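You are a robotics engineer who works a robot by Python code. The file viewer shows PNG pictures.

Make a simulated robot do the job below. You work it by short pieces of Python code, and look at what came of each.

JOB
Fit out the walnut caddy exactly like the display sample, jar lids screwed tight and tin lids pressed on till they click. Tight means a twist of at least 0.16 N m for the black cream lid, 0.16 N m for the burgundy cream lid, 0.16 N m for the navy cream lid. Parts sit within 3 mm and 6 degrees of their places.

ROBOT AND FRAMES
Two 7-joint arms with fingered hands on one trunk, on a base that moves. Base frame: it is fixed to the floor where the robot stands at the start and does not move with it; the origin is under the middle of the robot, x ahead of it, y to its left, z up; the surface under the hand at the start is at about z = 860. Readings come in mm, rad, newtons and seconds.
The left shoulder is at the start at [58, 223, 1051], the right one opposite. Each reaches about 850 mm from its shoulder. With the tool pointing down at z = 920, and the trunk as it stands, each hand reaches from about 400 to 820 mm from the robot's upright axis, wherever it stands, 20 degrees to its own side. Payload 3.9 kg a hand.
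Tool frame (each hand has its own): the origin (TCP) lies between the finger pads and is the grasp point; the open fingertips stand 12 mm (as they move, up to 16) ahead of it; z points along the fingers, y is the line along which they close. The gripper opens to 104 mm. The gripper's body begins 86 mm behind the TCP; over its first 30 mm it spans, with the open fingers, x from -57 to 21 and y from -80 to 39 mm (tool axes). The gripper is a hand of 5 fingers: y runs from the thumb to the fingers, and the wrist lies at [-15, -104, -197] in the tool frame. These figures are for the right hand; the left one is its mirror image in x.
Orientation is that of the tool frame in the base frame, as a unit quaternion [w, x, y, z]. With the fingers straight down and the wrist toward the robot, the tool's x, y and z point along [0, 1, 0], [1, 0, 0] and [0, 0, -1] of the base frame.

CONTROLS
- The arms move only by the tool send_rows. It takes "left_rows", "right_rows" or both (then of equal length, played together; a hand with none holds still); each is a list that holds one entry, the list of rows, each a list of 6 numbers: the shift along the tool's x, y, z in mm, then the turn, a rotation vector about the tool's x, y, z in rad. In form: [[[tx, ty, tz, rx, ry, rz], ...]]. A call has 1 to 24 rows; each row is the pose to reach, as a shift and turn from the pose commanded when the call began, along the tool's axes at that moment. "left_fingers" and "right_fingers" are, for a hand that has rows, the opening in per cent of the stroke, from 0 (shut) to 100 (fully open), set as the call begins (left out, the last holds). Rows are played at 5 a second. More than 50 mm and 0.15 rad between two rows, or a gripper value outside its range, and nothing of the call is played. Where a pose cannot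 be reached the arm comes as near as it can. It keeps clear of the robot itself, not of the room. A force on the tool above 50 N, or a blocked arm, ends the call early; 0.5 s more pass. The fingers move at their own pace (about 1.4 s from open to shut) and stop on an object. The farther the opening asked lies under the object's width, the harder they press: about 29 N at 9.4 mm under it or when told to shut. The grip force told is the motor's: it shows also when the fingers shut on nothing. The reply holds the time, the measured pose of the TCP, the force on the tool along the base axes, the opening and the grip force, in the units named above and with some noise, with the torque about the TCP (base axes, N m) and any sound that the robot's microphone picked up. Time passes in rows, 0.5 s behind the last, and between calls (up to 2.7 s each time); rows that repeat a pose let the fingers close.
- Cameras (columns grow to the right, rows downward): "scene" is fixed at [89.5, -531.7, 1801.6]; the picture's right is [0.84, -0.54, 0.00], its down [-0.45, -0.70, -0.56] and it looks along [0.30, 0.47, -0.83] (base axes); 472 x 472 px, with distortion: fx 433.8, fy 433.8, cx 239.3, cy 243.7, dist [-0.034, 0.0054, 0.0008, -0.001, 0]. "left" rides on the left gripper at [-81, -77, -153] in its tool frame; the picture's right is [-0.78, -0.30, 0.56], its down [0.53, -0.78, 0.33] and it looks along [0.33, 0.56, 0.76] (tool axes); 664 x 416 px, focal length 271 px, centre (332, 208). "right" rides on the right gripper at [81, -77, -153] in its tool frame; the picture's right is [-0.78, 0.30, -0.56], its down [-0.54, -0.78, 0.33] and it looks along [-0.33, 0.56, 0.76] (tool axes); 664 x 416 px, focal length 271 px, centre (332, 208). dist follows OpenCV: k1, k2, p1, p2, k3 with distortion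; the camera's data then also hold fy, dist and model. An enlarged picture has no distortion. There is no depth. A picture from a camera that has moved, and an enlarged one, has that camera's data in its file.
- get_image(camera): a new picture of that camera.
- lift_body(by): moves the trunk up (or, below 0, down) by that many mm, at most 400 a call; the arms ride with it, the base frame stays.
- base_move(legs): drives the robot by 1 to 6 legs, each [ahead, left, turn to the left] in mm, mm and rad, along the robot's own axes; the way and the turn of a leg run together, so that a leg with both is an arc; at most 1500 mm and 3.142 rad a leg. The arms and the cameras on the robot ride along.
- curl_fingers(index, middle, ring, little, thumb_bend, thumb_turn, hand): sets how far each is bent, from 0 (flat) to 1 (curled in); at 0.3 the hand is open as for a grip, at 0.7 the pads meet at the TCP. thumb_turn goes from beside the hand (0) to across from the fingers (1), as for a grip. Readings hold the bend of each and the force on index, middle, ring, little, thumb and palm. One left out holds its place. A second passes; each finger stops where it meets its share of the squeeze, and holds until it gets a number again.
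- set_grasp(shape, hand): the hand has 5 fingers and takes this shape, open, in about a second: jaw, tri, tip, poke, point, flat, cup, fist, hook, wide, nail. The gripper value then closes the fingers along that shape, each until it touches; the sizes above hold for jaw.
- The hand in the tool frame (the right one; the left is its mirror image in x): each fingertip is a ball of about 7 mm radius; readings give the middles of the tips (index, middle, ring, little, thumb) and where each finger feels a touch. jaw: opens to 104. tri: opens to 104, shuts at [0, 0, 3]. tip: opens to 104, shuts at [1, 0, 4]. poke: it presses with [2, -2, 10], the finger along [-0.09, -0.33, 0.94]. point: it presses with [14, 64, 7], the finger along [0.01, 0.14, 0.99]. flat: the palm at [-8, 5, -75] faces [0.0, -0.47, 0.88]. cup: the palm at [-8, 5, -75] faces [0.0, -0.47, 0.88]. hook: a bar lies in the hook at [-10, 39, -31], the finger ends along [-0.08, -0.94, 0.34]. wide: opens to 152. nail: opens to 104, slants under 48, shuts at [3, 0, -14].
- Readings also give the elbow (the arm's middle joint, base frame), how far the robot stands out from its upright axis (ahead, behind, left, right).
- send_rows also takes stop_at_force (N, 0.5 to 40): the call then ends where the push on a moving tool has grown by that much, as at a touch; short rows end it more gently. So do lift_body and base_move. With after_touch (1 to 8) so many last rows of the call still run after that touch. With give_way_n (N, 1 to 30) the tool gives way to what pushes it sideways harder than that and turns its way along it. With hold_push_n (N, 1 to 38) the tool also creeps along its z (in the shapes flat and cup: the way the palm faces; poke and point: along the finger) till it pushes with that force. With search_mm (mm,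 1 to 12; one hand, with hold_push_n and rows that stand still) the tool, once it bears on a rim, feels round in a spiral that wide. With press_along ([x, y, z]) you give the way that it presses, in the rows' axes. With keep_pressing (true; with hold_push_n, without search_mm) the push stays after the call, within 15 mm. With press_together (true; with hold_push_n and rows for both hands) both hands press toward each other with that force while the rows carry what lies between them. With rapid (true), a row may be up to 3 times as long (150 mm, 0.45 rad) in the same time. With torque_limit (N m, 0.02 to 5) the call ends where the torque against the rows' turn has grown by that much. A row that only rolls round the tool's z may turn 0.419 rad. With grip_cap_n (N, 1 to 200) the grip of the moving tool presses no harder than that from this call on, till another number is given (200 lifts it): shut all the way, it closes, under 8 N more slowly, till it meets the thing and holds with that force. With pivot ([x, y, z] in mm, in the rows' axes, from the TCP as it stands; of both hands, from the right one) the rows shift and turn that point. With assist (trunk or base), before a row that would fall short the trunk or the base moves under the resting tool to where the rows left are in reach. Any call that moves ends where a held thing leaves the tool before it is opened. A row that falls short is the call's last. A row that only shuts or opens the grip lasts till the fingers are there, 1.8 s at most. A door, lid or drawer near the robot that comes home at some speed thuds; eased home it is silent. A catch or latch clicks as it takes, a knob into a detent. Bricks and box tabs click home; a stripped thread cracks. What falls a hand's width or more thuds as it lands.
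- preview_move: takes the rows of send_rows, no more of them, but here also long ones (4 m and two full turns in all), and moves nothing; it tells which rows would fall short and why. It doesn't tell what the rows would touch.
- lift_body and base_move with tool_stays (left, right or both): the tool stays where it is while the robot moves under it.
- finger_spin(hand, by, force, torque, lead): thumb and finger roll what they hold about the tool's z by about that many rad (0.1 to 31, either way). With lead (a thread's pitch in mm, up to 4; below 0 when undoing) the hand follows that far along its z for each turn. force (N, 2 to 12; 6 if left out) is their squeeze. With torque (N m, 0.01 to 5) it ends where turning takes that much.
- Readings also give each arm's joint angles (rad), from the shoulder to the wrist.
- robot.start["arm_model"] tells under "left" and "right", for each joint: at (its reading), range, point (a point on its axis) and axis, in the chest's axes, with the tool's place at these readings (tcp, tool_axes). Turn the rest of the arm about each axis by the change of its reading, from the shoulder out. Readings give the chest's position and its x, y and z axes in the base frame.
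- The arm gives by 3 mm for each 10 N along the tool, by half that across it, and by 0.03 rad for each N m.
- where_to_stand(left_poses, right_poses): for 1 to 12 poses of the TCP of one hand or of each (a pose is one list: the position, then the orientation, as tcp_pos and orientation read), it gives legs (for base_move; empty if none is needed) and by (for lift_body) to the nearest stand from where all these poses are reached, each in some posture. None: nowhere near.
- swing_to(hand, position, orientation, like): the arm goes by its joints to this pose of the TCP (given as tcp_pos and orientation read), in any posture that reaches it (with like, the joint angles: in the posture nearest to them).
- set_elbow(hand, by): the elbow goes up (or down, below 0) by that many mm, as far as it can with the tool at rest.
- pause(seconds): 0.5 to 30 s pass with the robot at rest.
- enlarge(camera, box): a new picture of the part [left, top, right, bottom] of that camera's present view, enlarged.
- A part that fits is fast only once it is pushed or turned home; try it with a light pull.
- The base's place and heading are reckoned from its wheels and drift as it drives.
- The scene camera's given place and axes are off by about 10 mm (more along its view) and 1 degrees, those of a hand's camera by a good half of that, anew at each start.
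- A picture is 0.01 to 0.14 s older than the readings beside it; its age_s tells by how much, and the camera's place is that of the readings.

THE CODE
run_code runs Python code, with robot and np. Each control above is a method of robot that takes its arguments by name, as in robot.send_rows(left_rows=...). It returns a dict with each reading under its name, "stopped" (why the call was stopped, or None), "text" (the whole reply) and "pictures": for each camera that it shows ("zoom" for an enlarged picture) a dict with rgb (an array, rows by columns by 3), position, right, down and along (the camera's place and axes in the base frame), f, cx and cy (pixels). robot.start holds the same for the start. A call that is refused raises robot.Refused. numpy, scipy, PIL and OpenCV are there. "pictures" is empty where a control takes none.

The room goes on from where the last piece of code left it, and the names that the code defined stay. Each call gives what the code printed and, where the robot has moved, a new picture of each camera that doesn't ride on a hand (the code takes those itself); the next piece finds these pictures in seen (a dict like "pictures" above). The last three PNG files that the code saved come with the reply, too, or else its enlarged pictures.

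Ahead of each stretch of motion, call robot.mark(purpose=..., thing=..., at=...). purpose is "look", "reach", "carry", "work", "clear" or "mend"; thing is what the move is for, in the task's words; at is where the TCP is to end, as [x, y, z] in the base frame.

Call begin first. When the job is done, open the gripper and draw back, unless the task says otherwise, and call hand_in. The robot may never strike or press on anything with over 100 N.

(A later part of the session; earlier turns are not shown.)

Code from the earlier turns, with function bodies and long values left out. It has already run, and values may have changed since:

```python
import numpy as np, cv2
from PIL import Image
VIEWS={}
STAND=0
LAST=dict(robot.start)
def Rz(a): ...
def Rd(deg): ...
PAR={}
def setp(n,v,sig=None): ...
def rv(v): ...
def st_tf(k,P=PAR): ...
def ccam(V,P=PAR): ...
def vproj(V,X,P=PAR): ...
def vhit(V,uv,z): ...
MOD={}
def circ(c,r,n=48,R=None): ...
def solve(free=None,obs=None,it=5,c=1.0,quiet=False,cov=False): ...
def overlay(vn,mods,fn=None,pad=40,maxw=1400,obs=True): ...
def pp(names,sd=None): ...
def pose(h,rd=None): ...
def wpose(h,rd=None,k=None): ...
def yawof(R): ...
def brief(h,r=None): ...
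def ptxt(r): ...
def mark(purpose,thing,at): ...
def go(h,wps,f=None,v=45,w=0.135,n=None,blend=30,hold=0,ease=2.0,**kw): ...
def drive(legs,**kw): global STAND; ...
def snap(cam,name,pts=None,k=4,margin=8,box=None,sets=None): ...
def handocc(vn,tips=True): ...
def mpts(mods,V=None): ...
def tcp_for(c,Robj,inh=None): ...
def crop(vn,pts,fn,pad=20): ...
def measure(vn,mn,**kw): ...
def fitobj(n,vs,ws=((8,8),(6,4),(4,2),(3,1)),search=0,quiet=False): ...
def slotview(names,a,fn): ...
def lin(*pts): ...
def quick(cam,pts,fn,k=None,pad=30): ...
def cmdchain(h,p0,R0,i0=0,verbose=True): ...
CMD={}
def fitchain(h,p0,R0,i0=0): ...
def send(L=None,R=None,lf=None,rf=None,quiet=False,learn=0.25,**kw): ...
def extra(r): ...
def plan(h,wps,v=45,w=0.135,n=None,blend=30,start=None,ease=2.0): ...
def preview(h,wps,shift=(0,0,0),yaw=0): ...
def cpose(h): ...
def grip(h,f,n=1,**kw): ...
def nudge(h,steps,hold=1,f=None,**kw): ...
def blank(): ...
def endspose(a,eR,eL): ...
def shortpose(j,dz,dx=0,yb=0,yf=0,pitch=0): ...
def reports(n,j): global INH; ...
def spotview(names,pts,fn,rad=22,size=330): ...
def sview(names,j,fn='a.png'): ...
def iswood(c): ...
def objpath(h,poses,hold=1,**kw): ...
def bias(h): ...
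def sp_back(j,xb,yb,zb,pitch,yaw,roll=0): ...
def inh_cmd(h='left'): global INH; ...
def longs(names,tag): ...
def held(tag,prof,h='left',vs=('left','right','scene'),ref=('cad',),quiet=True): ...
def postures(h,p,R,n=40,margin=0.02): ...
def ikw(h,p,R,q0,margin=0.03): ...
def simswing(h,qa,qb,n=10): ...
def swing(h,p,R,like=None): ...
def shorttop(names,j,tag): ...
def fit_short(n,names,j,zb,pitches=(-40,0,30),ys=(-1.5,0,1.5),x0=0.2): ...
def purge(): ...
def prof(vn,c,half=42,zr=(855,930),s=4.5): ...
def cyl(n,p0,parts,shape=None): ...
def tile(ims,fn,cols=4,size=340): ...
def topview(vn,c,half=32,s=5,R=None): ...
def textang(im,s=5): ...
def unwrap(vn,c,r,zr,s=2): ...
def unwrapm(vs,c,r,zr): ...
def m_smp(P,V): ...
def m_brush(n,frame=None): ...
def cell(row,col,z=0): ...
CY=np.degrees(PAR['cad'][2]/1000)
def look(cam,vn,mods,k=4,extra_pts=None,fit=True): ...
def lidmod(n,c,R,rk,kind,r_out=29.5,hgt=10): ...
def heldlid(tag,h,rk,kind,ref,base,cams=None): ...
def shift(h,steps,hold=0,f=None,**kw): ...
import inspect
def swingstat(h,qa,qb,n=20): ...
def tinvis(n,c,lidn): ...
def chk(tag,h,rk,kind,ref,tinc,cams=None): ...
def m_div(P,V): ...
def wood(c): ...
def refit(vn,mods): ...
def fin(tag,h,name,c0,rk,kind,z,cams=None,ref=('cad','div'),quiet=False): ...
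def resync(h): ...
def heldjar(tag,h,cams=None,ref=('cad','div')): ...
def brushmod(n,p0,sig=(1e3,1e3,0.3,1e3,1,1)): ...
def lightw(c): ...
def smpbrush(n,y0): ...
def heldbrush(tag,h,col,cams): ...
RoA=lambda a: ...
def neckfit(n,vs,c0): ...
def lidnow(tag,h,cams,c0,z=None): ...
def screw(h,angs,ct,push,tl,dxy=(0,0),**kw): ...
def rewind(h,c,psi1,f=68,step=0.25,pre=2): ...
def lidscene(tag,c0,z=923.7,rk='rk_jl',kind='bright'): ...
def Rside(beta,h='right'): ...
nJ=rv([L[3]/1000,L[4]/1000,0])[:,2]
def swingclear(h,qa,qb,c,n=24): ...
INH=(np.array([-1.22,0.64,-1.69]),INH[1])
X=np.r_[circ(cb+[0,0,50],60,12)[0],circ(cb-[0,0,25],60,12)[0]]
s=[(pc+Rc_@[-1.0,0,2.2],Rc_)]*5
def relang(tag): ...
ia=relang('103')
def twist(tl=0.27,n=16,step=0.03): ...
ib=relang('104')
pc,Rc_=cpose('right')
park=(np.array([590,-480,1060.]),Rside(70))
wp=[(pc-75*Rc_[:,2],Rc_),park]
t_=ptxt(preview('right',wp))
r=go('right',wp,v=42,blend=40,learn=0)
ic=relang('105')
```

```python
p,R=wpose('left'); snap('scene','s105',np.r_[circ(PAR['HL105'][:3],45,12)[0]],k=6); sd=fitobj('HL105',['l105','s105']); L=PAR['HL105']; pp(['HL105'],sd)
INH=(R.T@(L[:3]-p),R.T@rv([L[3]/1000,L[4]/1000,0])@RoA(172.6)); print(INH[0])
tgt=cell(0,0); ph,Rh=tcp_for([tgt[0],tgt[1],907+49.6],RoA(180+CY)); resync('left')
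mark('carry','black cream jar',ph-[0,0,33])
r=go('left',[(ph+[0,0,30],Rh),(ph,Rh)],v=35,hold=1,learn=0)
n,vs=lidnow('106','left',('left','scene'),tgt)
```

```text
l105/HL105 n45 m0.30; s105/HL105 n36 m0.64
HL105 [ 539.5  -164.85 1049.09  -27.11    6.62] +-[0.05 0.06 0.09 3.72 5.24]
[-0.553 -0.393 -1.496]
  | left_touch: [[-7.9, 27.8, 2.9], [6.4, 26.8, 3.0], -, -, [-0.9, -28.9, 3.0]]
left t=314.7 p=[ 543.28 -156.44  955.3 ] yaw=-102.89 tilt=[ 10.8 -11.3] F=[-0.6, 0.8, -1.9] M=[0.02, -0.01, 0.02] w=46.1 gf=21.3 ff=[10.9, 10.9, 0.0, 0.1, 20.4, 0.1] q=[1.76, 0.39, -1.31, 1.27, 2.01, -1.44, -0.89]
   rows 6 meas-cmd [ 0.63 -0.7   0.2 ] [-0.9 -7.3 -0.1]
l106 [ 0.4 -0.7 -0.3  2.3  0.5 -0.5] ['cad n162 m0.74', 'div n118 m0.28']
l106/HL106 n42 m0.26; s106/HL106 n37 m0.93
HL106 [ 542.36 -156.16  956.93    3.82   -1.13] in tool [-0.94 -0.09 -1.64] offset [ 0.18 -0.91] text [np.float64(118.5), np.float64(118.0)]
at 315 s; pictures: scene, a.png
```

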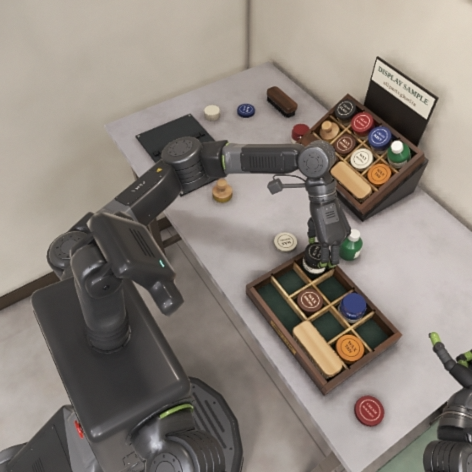

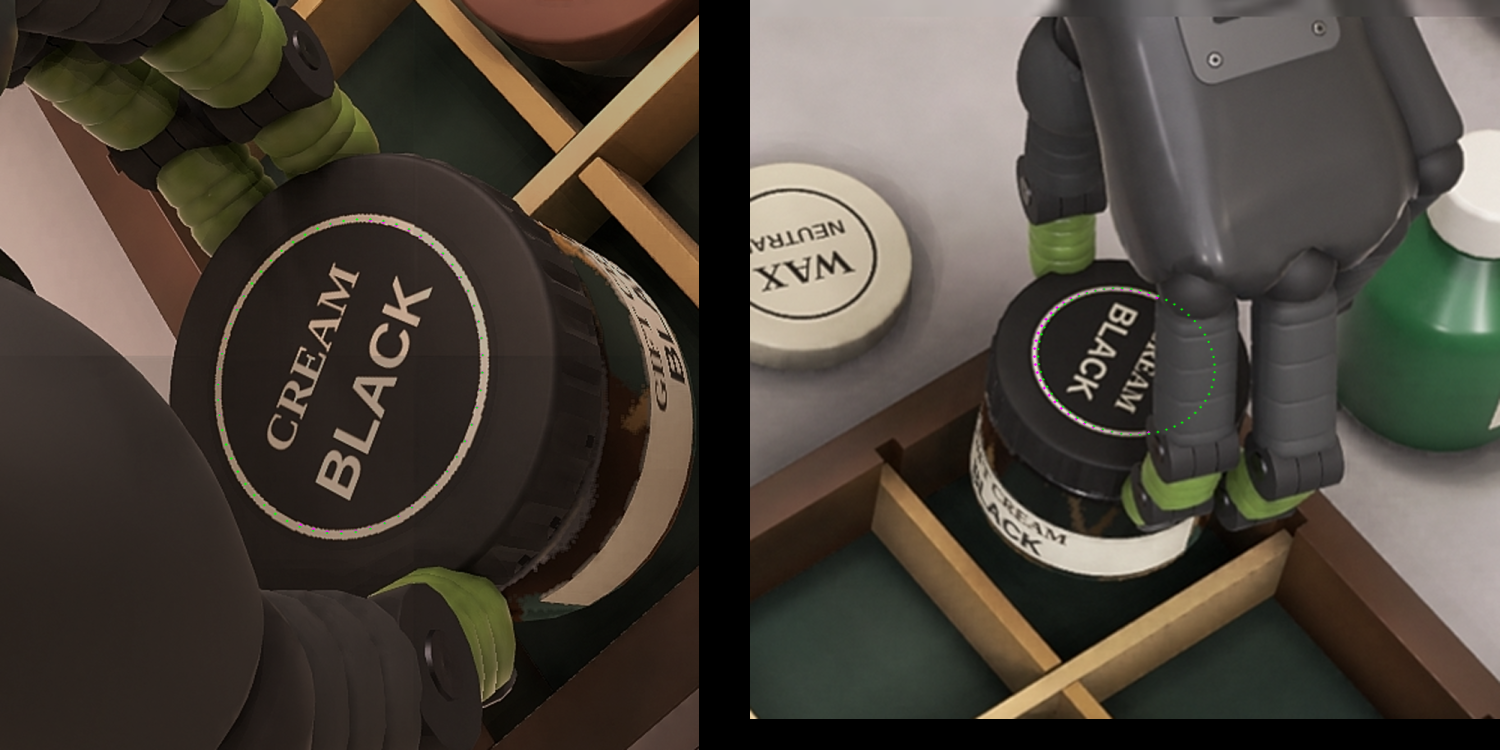

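```python
r=shift('left',lin(([0,0,-11],2),([0,0,-34.3],5)),hold=0,stop_at_force=2.5)
n,im=lidscene('107',tgt)
blank()
```

```text
STOPPED: stopped in row 7 (left hand): the force on the tool changed by as much as was asked; the commanded pose now lies on the row's line, as far along as the tool got
  | left_touch: [[-8.1, 28.2, 2.6], [8.0, 26.9, 3.1], -, -, [-0.5, -29.4, 3.2]]
  | stopped in row 7 (left hand): the force on the tool changed by as much as was asked; the commanded pose now lies on the row's line, as far along as the tool got
left t=317.0 p=[ 543.58 -156.74  923.2 ] yaw=-102.89 tilt=[ 10.8 -11.3] F=[-0.5, 0.2, -1.4] M=[-0.04, 0.0, -0.08] w=46.1 gf=21.9 ff=[11.0, 11.0, 0.0, 0.1, 20.7, 0.0] q=[1.73, 0.4, -1.35, 1.3, 2.0, -1.38, -0.91]
   rows 7 meas-cmd [ 0.93 -1.    2.4 ] [-0.9 -7.3 -0.1]
s107/LS107 n37 m0.02
LS107 [ 541.9  -156.09  923.7    -0.13    0.13] offset [-0.29 -0.84] text 118.5
at 317 s; pictures: scene, a.png
```

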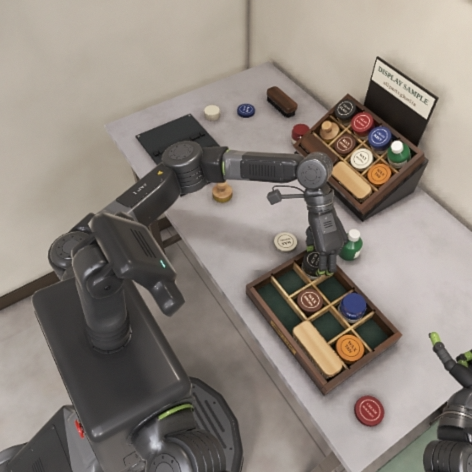

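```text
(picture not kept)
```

```python
mark('clear','black cream jar',cpose('left')[0]+[0,0,10])
r=shift('left',lin(([0,0,-1.0],1)),hold=1,f=68)
n,im=lidscene('108',tgt); Image.fromarray(im).save('a.png')
resync('left'); p0,R0=cpose('left'); c=PAR['Lneu'].copy(); print(c)
for p1 in (-150,-161):
    Rg=Rd(p1); pg=np.r_[c[:2]+2*Rg[:2,1],872]
    print(p1,ptxt(preview('left',[(p0+[0,2,45],Rd(-110)),(pg+[0,-5,80],Rg),(pg,Rg),(pg+[0,0,100],Rd(p1+20)),([560,200,1000],Rd(-70))])))
    q,e=ikw('left',pg,Rg,np.array(LAST['left_joint angles'])); print(q.round(2),e)
```

```text
left t=317.9 p=[ 542.68 -155.74  921.1 ] yaw=-102.89 tilt=[ 10.8 -11.3] F=[-0.6, -0.2, -0.1] M=[-0.01, 0.03, 0.01] w=59.2 gf=0.1 ff=[0.0, 0.1, 0.1, 0.0, 0.0, 0.0] q=[1.72, 0.41, -1.35, 1.3, 2.0, -1.38, -0.91]
   rows 2 meas-cmd [-0.98  1.03 -1.52] [-0.9 -7.3 -0.1]
s108/LS108 n37 m0.02
LS108 [ 541.86 -155.89  923.7    -0.05    0.05] offset [-0.32 -0.63] text 118.5
[539.165 -45.517 870.351]
-150 every row is in reach
[ 1.66  0.38 -1.37  1.    2.04 -1.92 -1.86] 9.602194217228775e-05
-161 every row is in reach
[ 1.72  0.33 -1.49  0.94  2.08 -1.98 -2.06] 9.234993744298055e-06
at 318 s; pictures: scene, a.png
```

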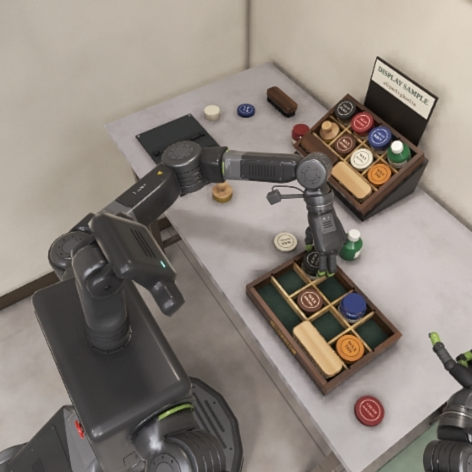

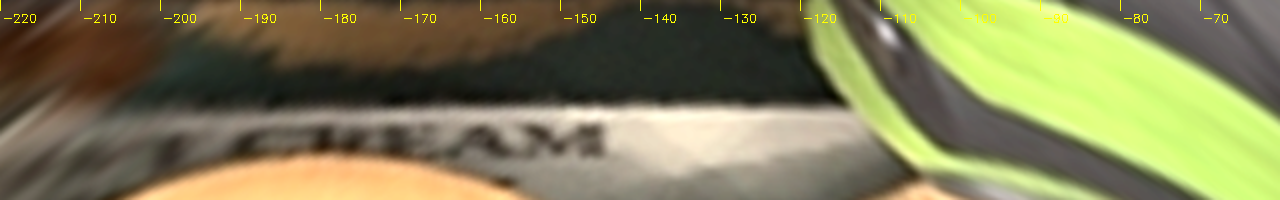

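```python
purge(); Rg=Rd(-158); pg=np.r_[c[:2]+1.5*Rg[:2,1],872]
mark('reach','neutral wax tin lid',pg)
r=go('left',[(p0+[0,2,45],Rd(-112)),(pg+[0,-12,80],Rd(-152)),(pg+[0,0,20],Rg)],v=40,w=0.145,hold=1,learn=0)
look('left','l109',['Lneu','Dau'],k=4)
p,R=wpose('left'); print(R.T@(c-p)); overlay('l109',['Lneu'],'a.png',pad=250);
```

```text
left t=320.5 p=[537.24 -45.94 890.7 ] yaw=-157.86 tilt=[-2.7  6.7] F=[-0.7, 0.6, -0.5] M=[-0.01, 0.02, 0.01] w=71.6 gf=0.1 ff=[0.1, 0.1, 0.1, 0.0, 0.1, 0.0] q=[1.78, 0.35, -1.56, 0.96, 2.17, -1.95, -2.02]
   rows 11 meas-cmd [-0.53  0.14 -1.3 ] [-2.7  6.7  2.4]
l109 [ 0.2  0.2  1.4 -0.6  0.2  0. ] ['Lneu n60 m0.26']
[ 0.333 -2.084 20.335]
at 321 s; pictures: scene, a.png
```

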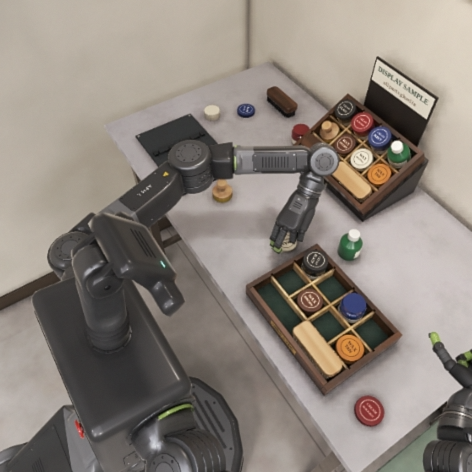

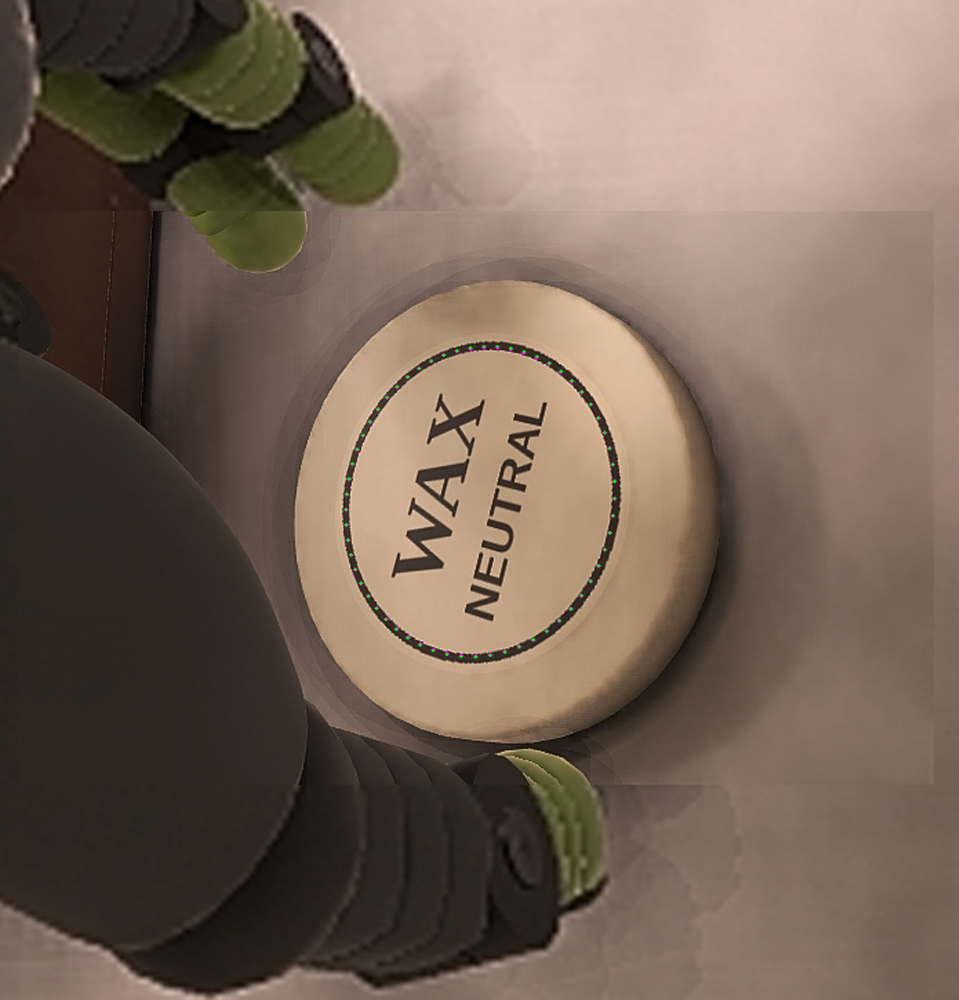

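```python
r=shift('left',lin(([0.5,0.2,-12,2,-4,0],2),([0.5,0.2,-20.3,3,-6,0],2)),hold=1,stop_at_force=2.0)
r=grip('left',0,4,grip_cap_n=12)
p,R=wpose('left'); INH=(R.T@(c-p),R.T@RoA(-108.5))
snap('left','l110',circ(c,40,12)[0],k=4); handocc('l110'); snap('scene','s110',circ(c,45,12)[0],k=6)
lidmod('HL110',c,None,'rk_tl','dark'); sd=fitobj('HL110',['l110'],search=25); pp(['HL110'],sd); print(R.T@(PAR['HL110'][:3]-p))
im=topview('l110',PAR['HL110'][:3]); print(textang(im))
tile([overlay(v,['HL110'],pad=170) for v in('l110','s110')],'a.png',cols=2,size=750)
```

```text
STOPPED: stopped in row 5 (left hand): the force on the tool changed by as much as was asked; the commanded pose now lies on the row's line, as far along as the tool got
  | left_touch: [-, [12.9, 43.0, 11.9], -, -, -]
  | stopped in row 5 (left hand): the force on the tool changed by as much as was asked; the commanded pose now lies on the row's line, as far along as the tool got
left t=322.2 p=[538.54 -46.54 871.5 ] yaw=-157.96 tilt=[ 1.7 -1.1] F=[0.8, 1.2, 0.9] M=[-0.02, 0.04, -0.04] w=71.6 gf=0.0 ff=[0.0, 0.4, 0.0, 0.1, 0.0, 0.0] q=[1.75, 0.35, -1.56, 0.96, 2.14, -1.92, -2.03]
   rows 5 meas-cmd [ 0.27 -0.66 -0.2 ] [-1.3  4.9  0.8]
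  | left_touch: [[-8.1, 27.4, 5.4], [6.7, 27.6, 3.4], -, -, [-0.4, -29.6, 3.0]]
left t=324.2 p=[538.54 -46.54 871.6 ] yaw=-157.86 tilt=[ 1.7 -1.1] F=[0.1, 0.2, -0.1] M=[0.03, 0.02, 0.02] w=51.4 gf=11.9 ff=[6.0, 5.8, 0.0, 0.0, 11.4, 0.0] q=[1.75, 0.35, -1.56, 0.97, 2.14, -1.92, -2.03]
   rows 4 meas-cmd [0.12 0.18 0.37] [-1.4  4.9  2.4]
l110/HL110 n52 m0.11
HL110 [538.33 -45.23 868.12 -14.49  -3.52] +-[0.09 0.2  0.35 5.27 6.35]
[-1.291 -0.285  3.481]
69.5
at 324 s; pictures: scene, a.png
```

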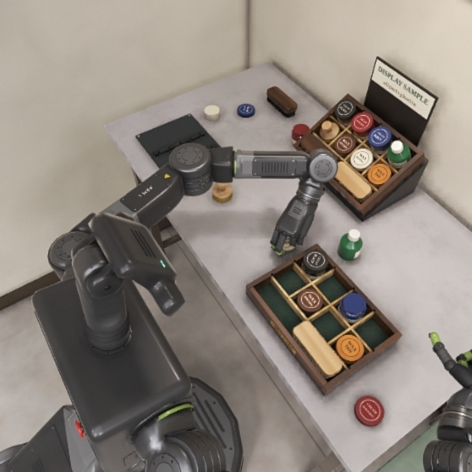

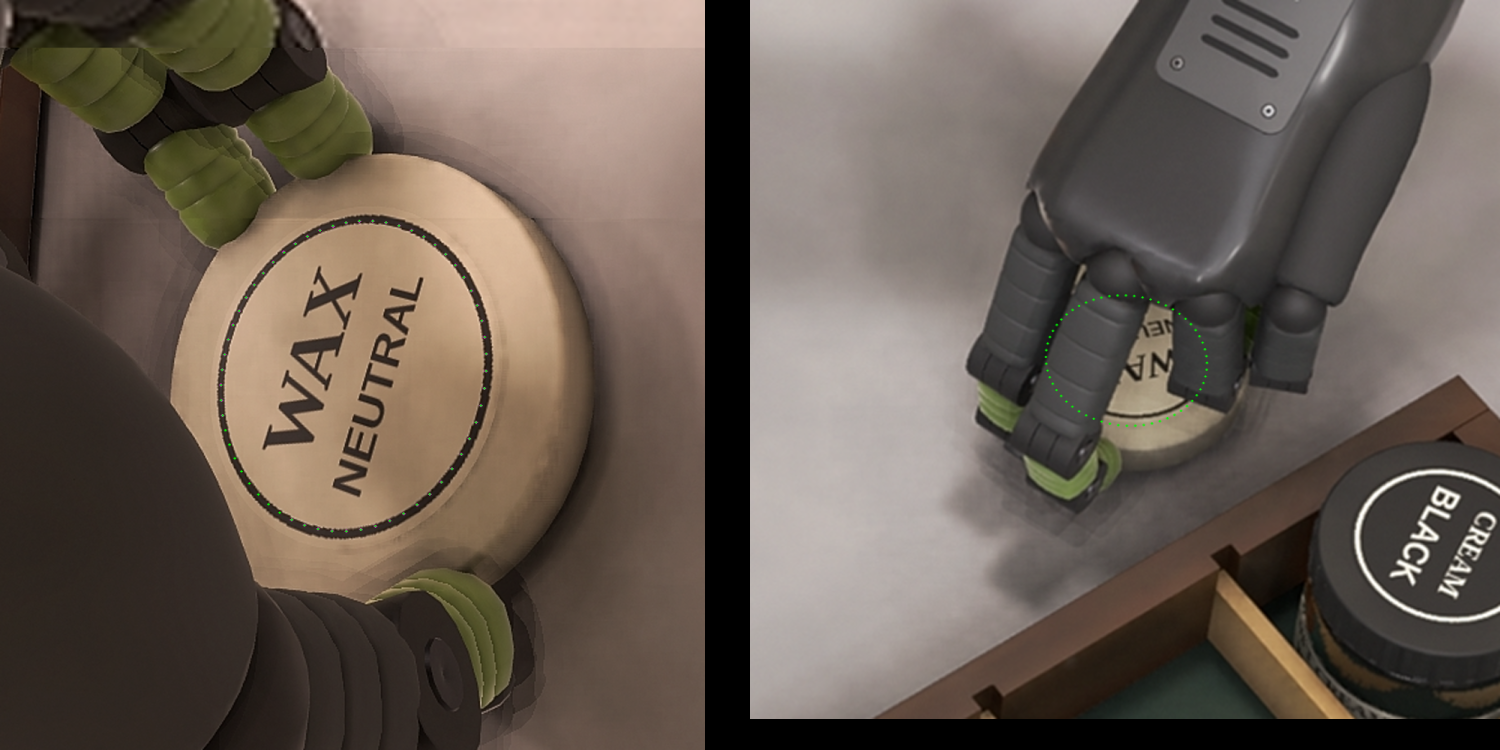

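```python
snap('scene','s111',box=[0,150,360,472],k=3)
f_=crop('s111',np.array([[0,-500,0],[350,300,860],[-300,200,1100],[400,-600,860],[300,100,0]],float),'a.png',pad=10)
print(LAST['stands out'], robot.start.get('stands out'))
def fromstand(h,p,R,M,q0):
    """IK with the base at M=(x,y,heading deg)"""
    x0,y0,h0=LAST['robot x, y, heading']; Rm=Rz(h0-np.radians(M[2])); p2=Rm@(np.array(p,float)-[M[0],M[1],0])+[x0,y0,0]
    return ikw(h,p2,Rm@R,np.array(q0))
q0=[1.9,0.5,-1.6,1.2,1.7,-1.1,0]
for M in ((100,-10,0),(90,-20,-10),(80,-30,-15),(60,-30,-20)):
    out=[]
    for nm,p_,ps in (('tin',[639.5,499.3,885],-20),('cell',[475,-294,906],-47),('Jb',[811.5,247.8,905],10),('Ln',[746,457,872],0),('n+',[544,-293,925],20),('n-',[544,-293,925],-140),('br',[857,412,901],0)):
        q,e=fromstand('left',p_,Rd(ps),M,q0); out.append('%s %.2f%s'%(nm,q[3],'' if e<2e-3 else '!%.3f'%e))
    print(M,out)
```

```text
[694.0, 422.0, 382.0, 611.0] [642.0, 424.0, 373.0, 553.0]
(100, -10, 0) ['tin 1.36', 'cell 1.45', 'Jb 1.13', 'Ln 1.15', 'n+ 1.14!0.498', 'n- 0.62!0.281', 'br 0.20!0.030']
(90, -20, -10) ['tin 1.39', 'cell 1.61', 'Jb 1.29', 'Ln 1.24', 'n+ 1.06!0.150', 'n- 0.44!0.009', 'br 0.55']
(80, -30, -15) ['tin 1.35', 'cell 1.71', 'Jb 1.33', 'Ln 1.22', 'n+ 1.14', 'n- 0.68', 'br 0.55']
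(60, -30, -20) ['tin 1.30', 'cell 1.74', 'Jb 1.30', 'Ln 1.17', 'n+ 1.19', 'n- 0.73', 'br 0.44']
at 324 s; pictures: a.png
```

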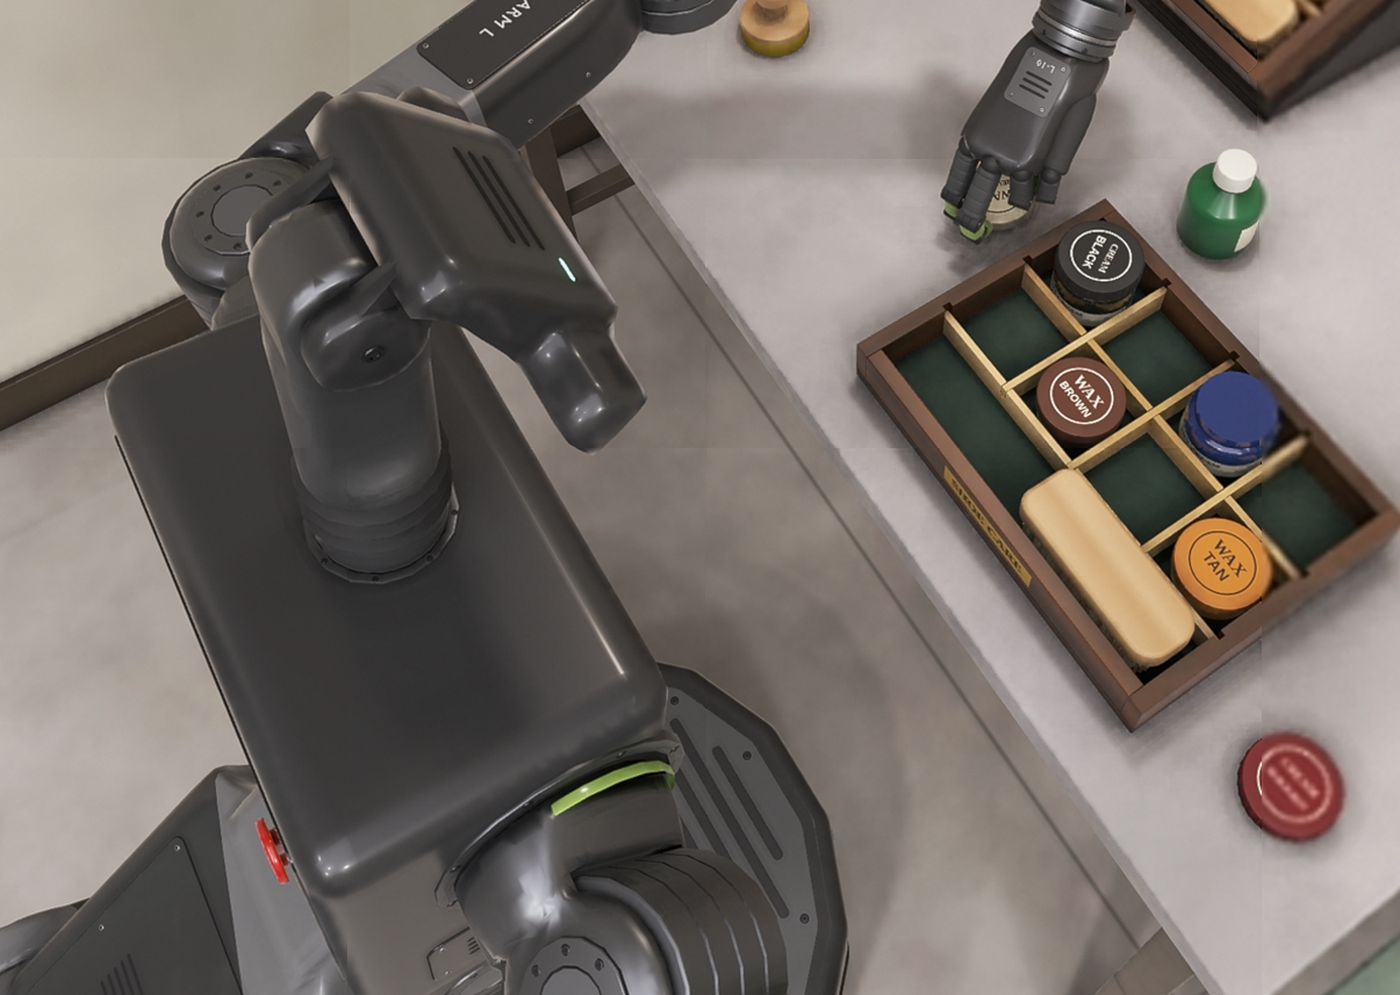

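```python
INH=(np.array([-1.3,-0.9,1.3]),R.T@RoA(-110.5)); p0,R0=cpose('left')
mark('carry','neutral wax tin lid',[639.5,499.3,890])
r=go('left',[(p0+[0,2,45],Rd(-153)),([520,30,980],Rd(-115))],v=35,ease=2.5,learn=0)
if not r['stopped']:
    r=drive([[53.2,164.8,float(np.radians(-15))]])
    resync('left'); resync('right'); brief('left'); brief('right')
    p,R=wpose('left')
    snap('left','l112',np.r_[mpts(['cad','Dau','Bot']),circ(p,40,12)[0]],k=4); handocc('l112')
    snap('right','r112',mpts(['cad','Bot','Lburg','smp']),k=4); handocc('r112')
    tile([overlay('l112',['cad','Dau','Bot'],obs=False),overlay('r112',['cad','Bot','smp'],obs=False)],'a.png',cols=2,size=750)
```

```text
| left_touch: [[-8.3, 27.8, 4.7], [6.7, 27.8, 4.3], -, -, [0.4, -30.0, 3.1]]
left t=326.5 p=[521.49  31.87 981.7 ] yaw=-114.99 tilt=[1.7 7.8] F=[-0.3, -0.2, 0.1] M=[-0.02, -0.03, 0.01] w=51.4 gf=12.0 ff=[5.9, 5.5, 0.0, 0.0, 11.4, 0.0] q=[1.9, 0.74, -1.46, 1.26, 2.28, -1.71, -1.34]
   rows 9 meas-cmd [1.49 1.87 1.7 ] [1.7 7.8 0.1]
  | left_touch: [[-8.1, 28.4, 4.5], [7.3, 27.6, 4.7], -, -, [0.2, -30.0, 2.5]]
None [84.6, -19.9, -0.255] [100.6, -24.7, 1063.1]
left t=328.4 p=[631.01  53.4  980.3 ] yaw=-129.55 tilt=[3.2 3.1] F=[0.6, -0.1, -0.1] M=[-0.02, -0.02, -0.01] w=51.4 gf=11.9 ff=[5.8, 5.6, 0.1, 0.1, 11.5, 0.0] q=[1.9, 0.74, -1.46, 1.26, 2.28, -1.72, -1.34]
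right t=328.4 p=[ 566.79 -458.16 1061.  ] yaw=-35.17 tilt=[1283.4 -899.3] F=[0.5, -0.2, 0.1] M=[0.02, 0.01, 0.03] w=76.8 gf=0.0 ff=[0.0, 0.0, 0.0, 0.0, 0.1, 0.0] q=[2.31, 1.4, -2.26, 1.82, 0.67, 0.22, 2.52]
at 328 s; pictures: scene, a.png
```

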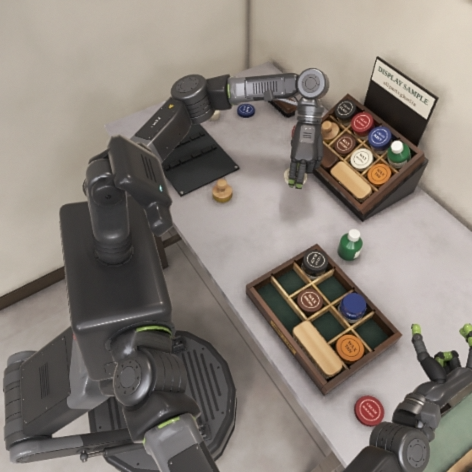

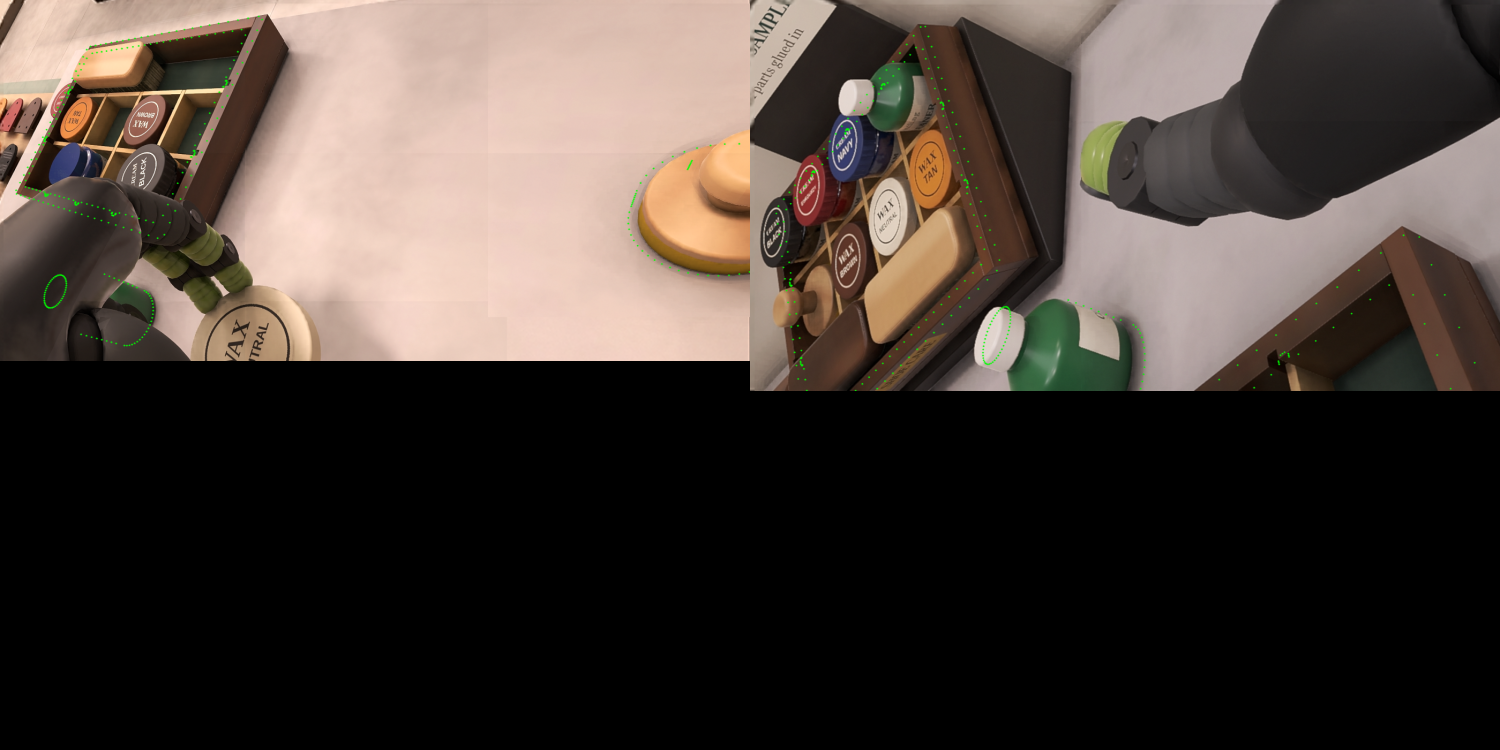

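```python
d={'l112':['cad','Dau'],'r112':['cad','smp','Bot','smp_tan','smp_neu','smp_navy','smp_brown']}
pr=[(v,m) for v in d for m in d[v]]; fr=['st2','v_l112','v_r112']
for v,m in pr: measure(v,m,w=6,search=45)
solve(free=['st2'],obs=pr,it=8,c=5,quiet=True); pp(['st1','st2'])
for w,c in ((10,4),(6,2),(4,1.5)):
    for v,m in pr: measure(v,m,w=w)
    sd=solve(free=fr,obs=pr,it=6,c=c,quiet=w>4)
pp(fr,sd)
Image.fromarray(np.concatenate([cv2.resize(overlay(v,d[v]),(1400,700)) for v in d])).save('a.png')
```

```text
st1 [-0.23  0.08 -0.62] 
st2 [ -0.25  -3.84 -10.12] 
l112/cad n148 m0.19; l112/Dau n42 m0.64; r112/cad n34 m0.08; r112/smp n172 m0.48; r112/Bot n67 m0.77; r112/smp_tan n60 m0.03; r112/smp_neu n60 m0.06; r112/smp_navy n60 m0.13; r112/smp_brown n60 m0.07
st2 [ 0.34 -2.81 -3.55] +-[0.39 0.36 0.6 ]
v_l112 [ 0.46 -0.16  0.46  0.23  0.05  1.86] +-[0.41 0.37 0.16 0.32 0.58 0.61]
v_r112 [-0.46  0.15 -1.46 -2.59  2.7  -0.49] +-[0.41 0.37 0.25 0.37 0.44 0.59]
at 328 s; pictures: a.png
```

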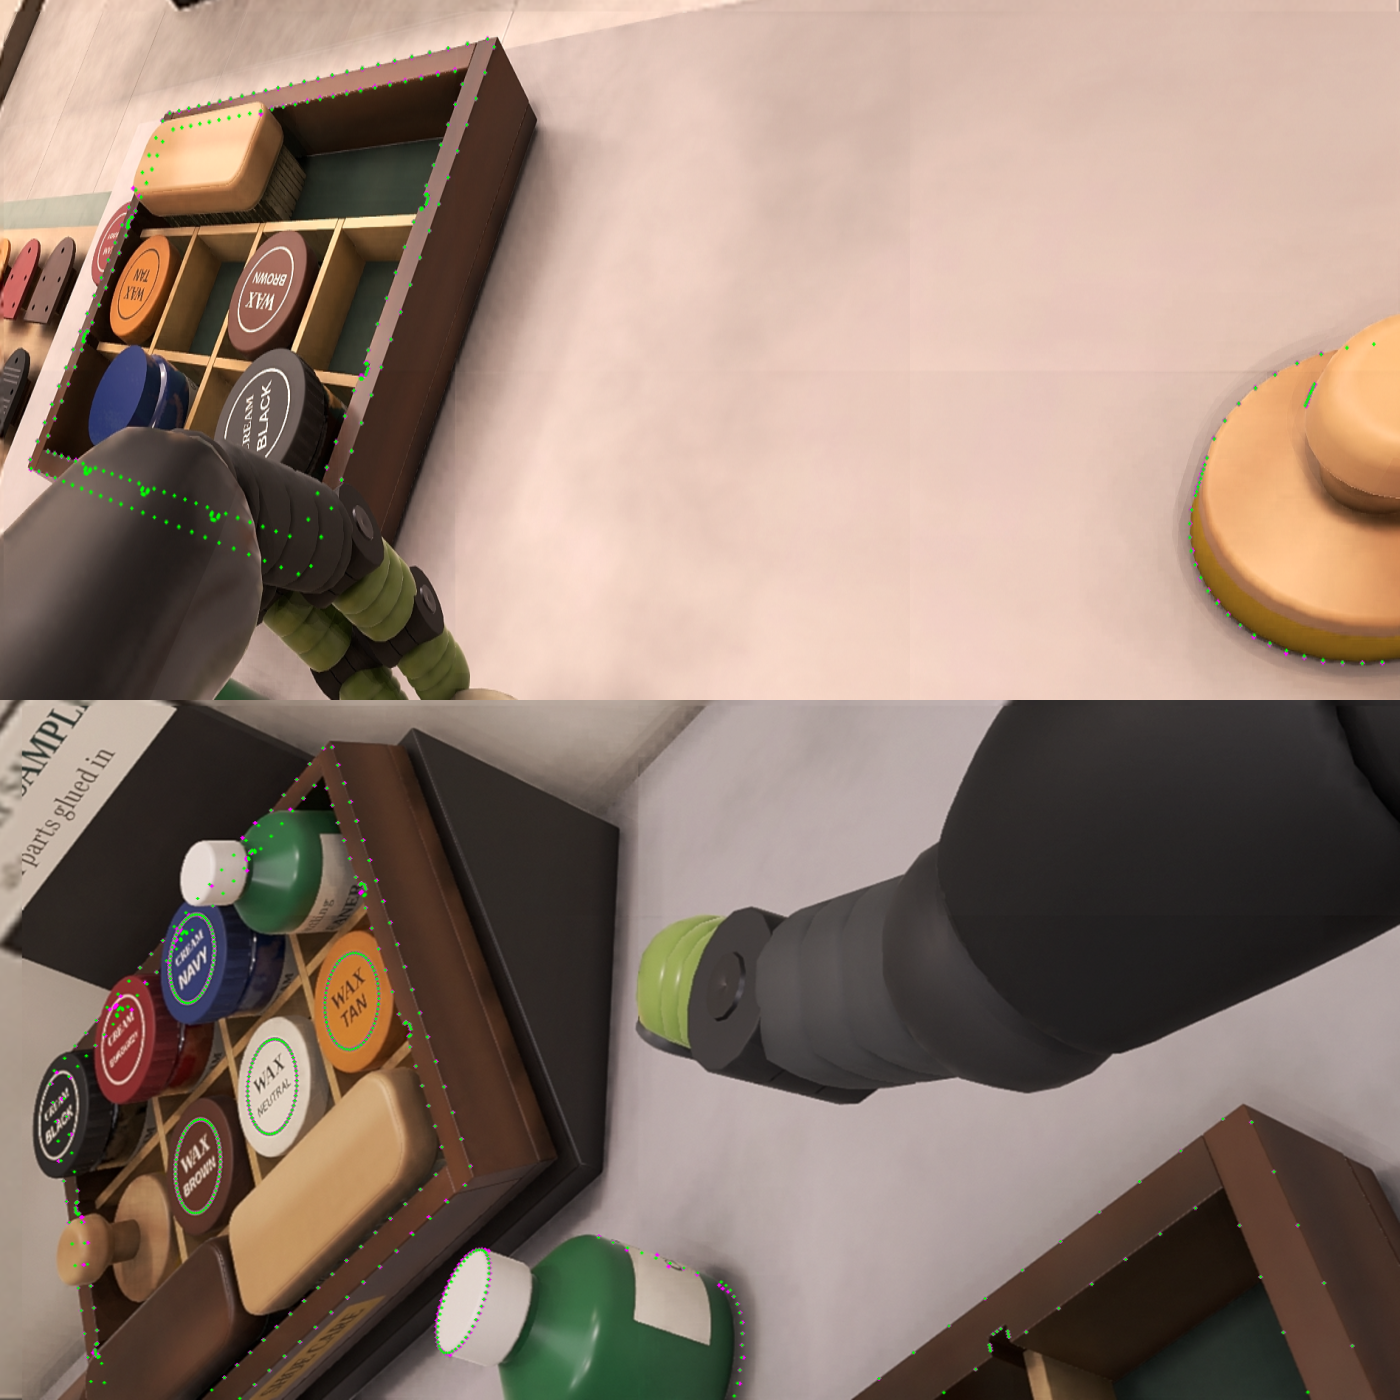

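```python
V=VIEWS['s111']; print(vhit(V,np.array([[15,912.],[300,800.],[560,700]]),0).round(0))
snap('scene','s113',np.r_[mpts(['Cneu','Lnavy','Bdark','Jburg'])],k=6)
pp(['Cneu','Lnavy'])
for ps in (-47,-25):
    print(ptxt(preview('left',[([635,440,975],Rd(ps)),([639.5,499.3,935],Rd(ps)),([639.5,499.3,875],Rd(ps)),([639,490,975],Rd(ps)),([480,-270,975],Rd(-47)),([475,-294,904],Rd(-47))])))
overlay('s113',['Cneu','Lnavy'],'a.png',pad=60,obs=False);
```

```text
[[-328.  824.    0.]
 [ 118.  776.    0.]
 [ 569.  723.    0.]]
Cneu [639.52 499.31] 
Lnavy [746.22 456.83 873.38] 
every row is in reach
every row is in reach
at 328 s; pictures: scene, a.png
```

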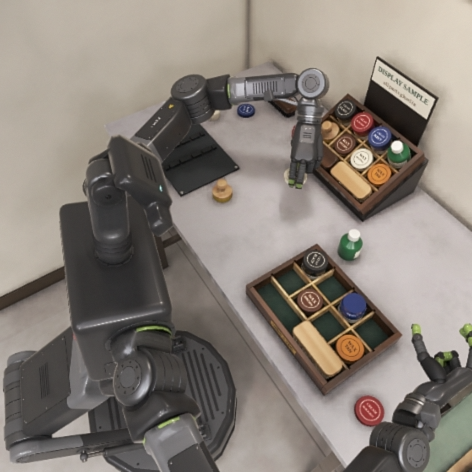

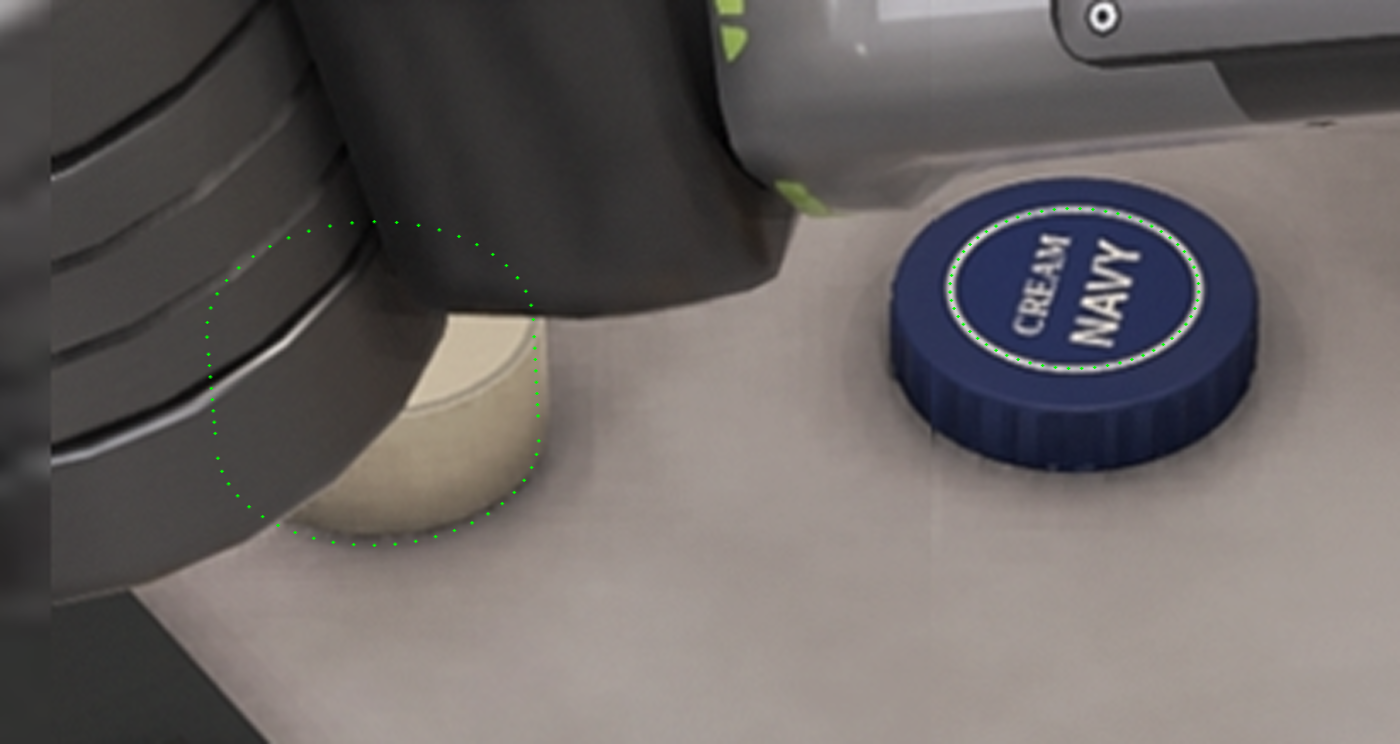

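```python
resync('left'); r=go('left',[([636,400,985],Rd(-42)),([644,496,958],Rd(-35))],v=45,w=0.145,hold=1,learn=0)
p,R=wpose('left'); ct=np.array([642,501,884.2])
snap('left','l114',np.r_[circ(ct,45,12)[0],circ(p,40,12)[0],mpts(['Lnavy'])],k=4); handocc('l114'); snap('scene','s114',np.r_[circ(ct,45,12)[0],circ(p,50,12)[0],mpts(['Lnavy'])],k=6)
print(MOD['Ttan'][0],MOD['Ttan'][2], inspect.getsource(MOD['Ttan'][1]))
setp('Tneu',ct,[1e3,1e3,0.3]); MOD['Tneu']=(['Tneu','rk_t'],lambda P,V:circ(P['Tneu'],P['rk_t'][0],60),MOD['Ttan'][2])
tile([overlay(v,['Tneu','Lnavy'],pad=100,obs=False) for v in('l114','s114')],'a.png',cols=2,size=750); crop('l114',circ(ct,40,12)[0],'b.png');
```

```text
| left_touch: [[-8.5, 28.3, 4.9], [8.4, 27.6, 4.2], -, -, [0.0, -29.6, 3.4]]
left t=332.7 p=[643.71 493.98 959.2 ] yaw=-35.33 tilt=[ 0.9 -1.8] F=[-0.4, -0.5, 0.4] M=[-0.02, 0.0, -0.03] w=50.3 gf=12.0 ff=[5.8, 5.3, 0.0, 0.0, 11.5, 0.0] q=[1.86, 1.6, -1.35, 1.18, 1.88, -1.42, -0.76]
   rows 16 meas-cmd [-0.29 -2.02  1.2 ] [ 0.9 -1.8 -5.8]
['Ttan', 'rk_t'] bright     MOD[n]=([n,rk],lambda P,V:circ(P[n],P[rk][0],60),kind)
at 333 s; pictures: scene, a.png, b.png
```

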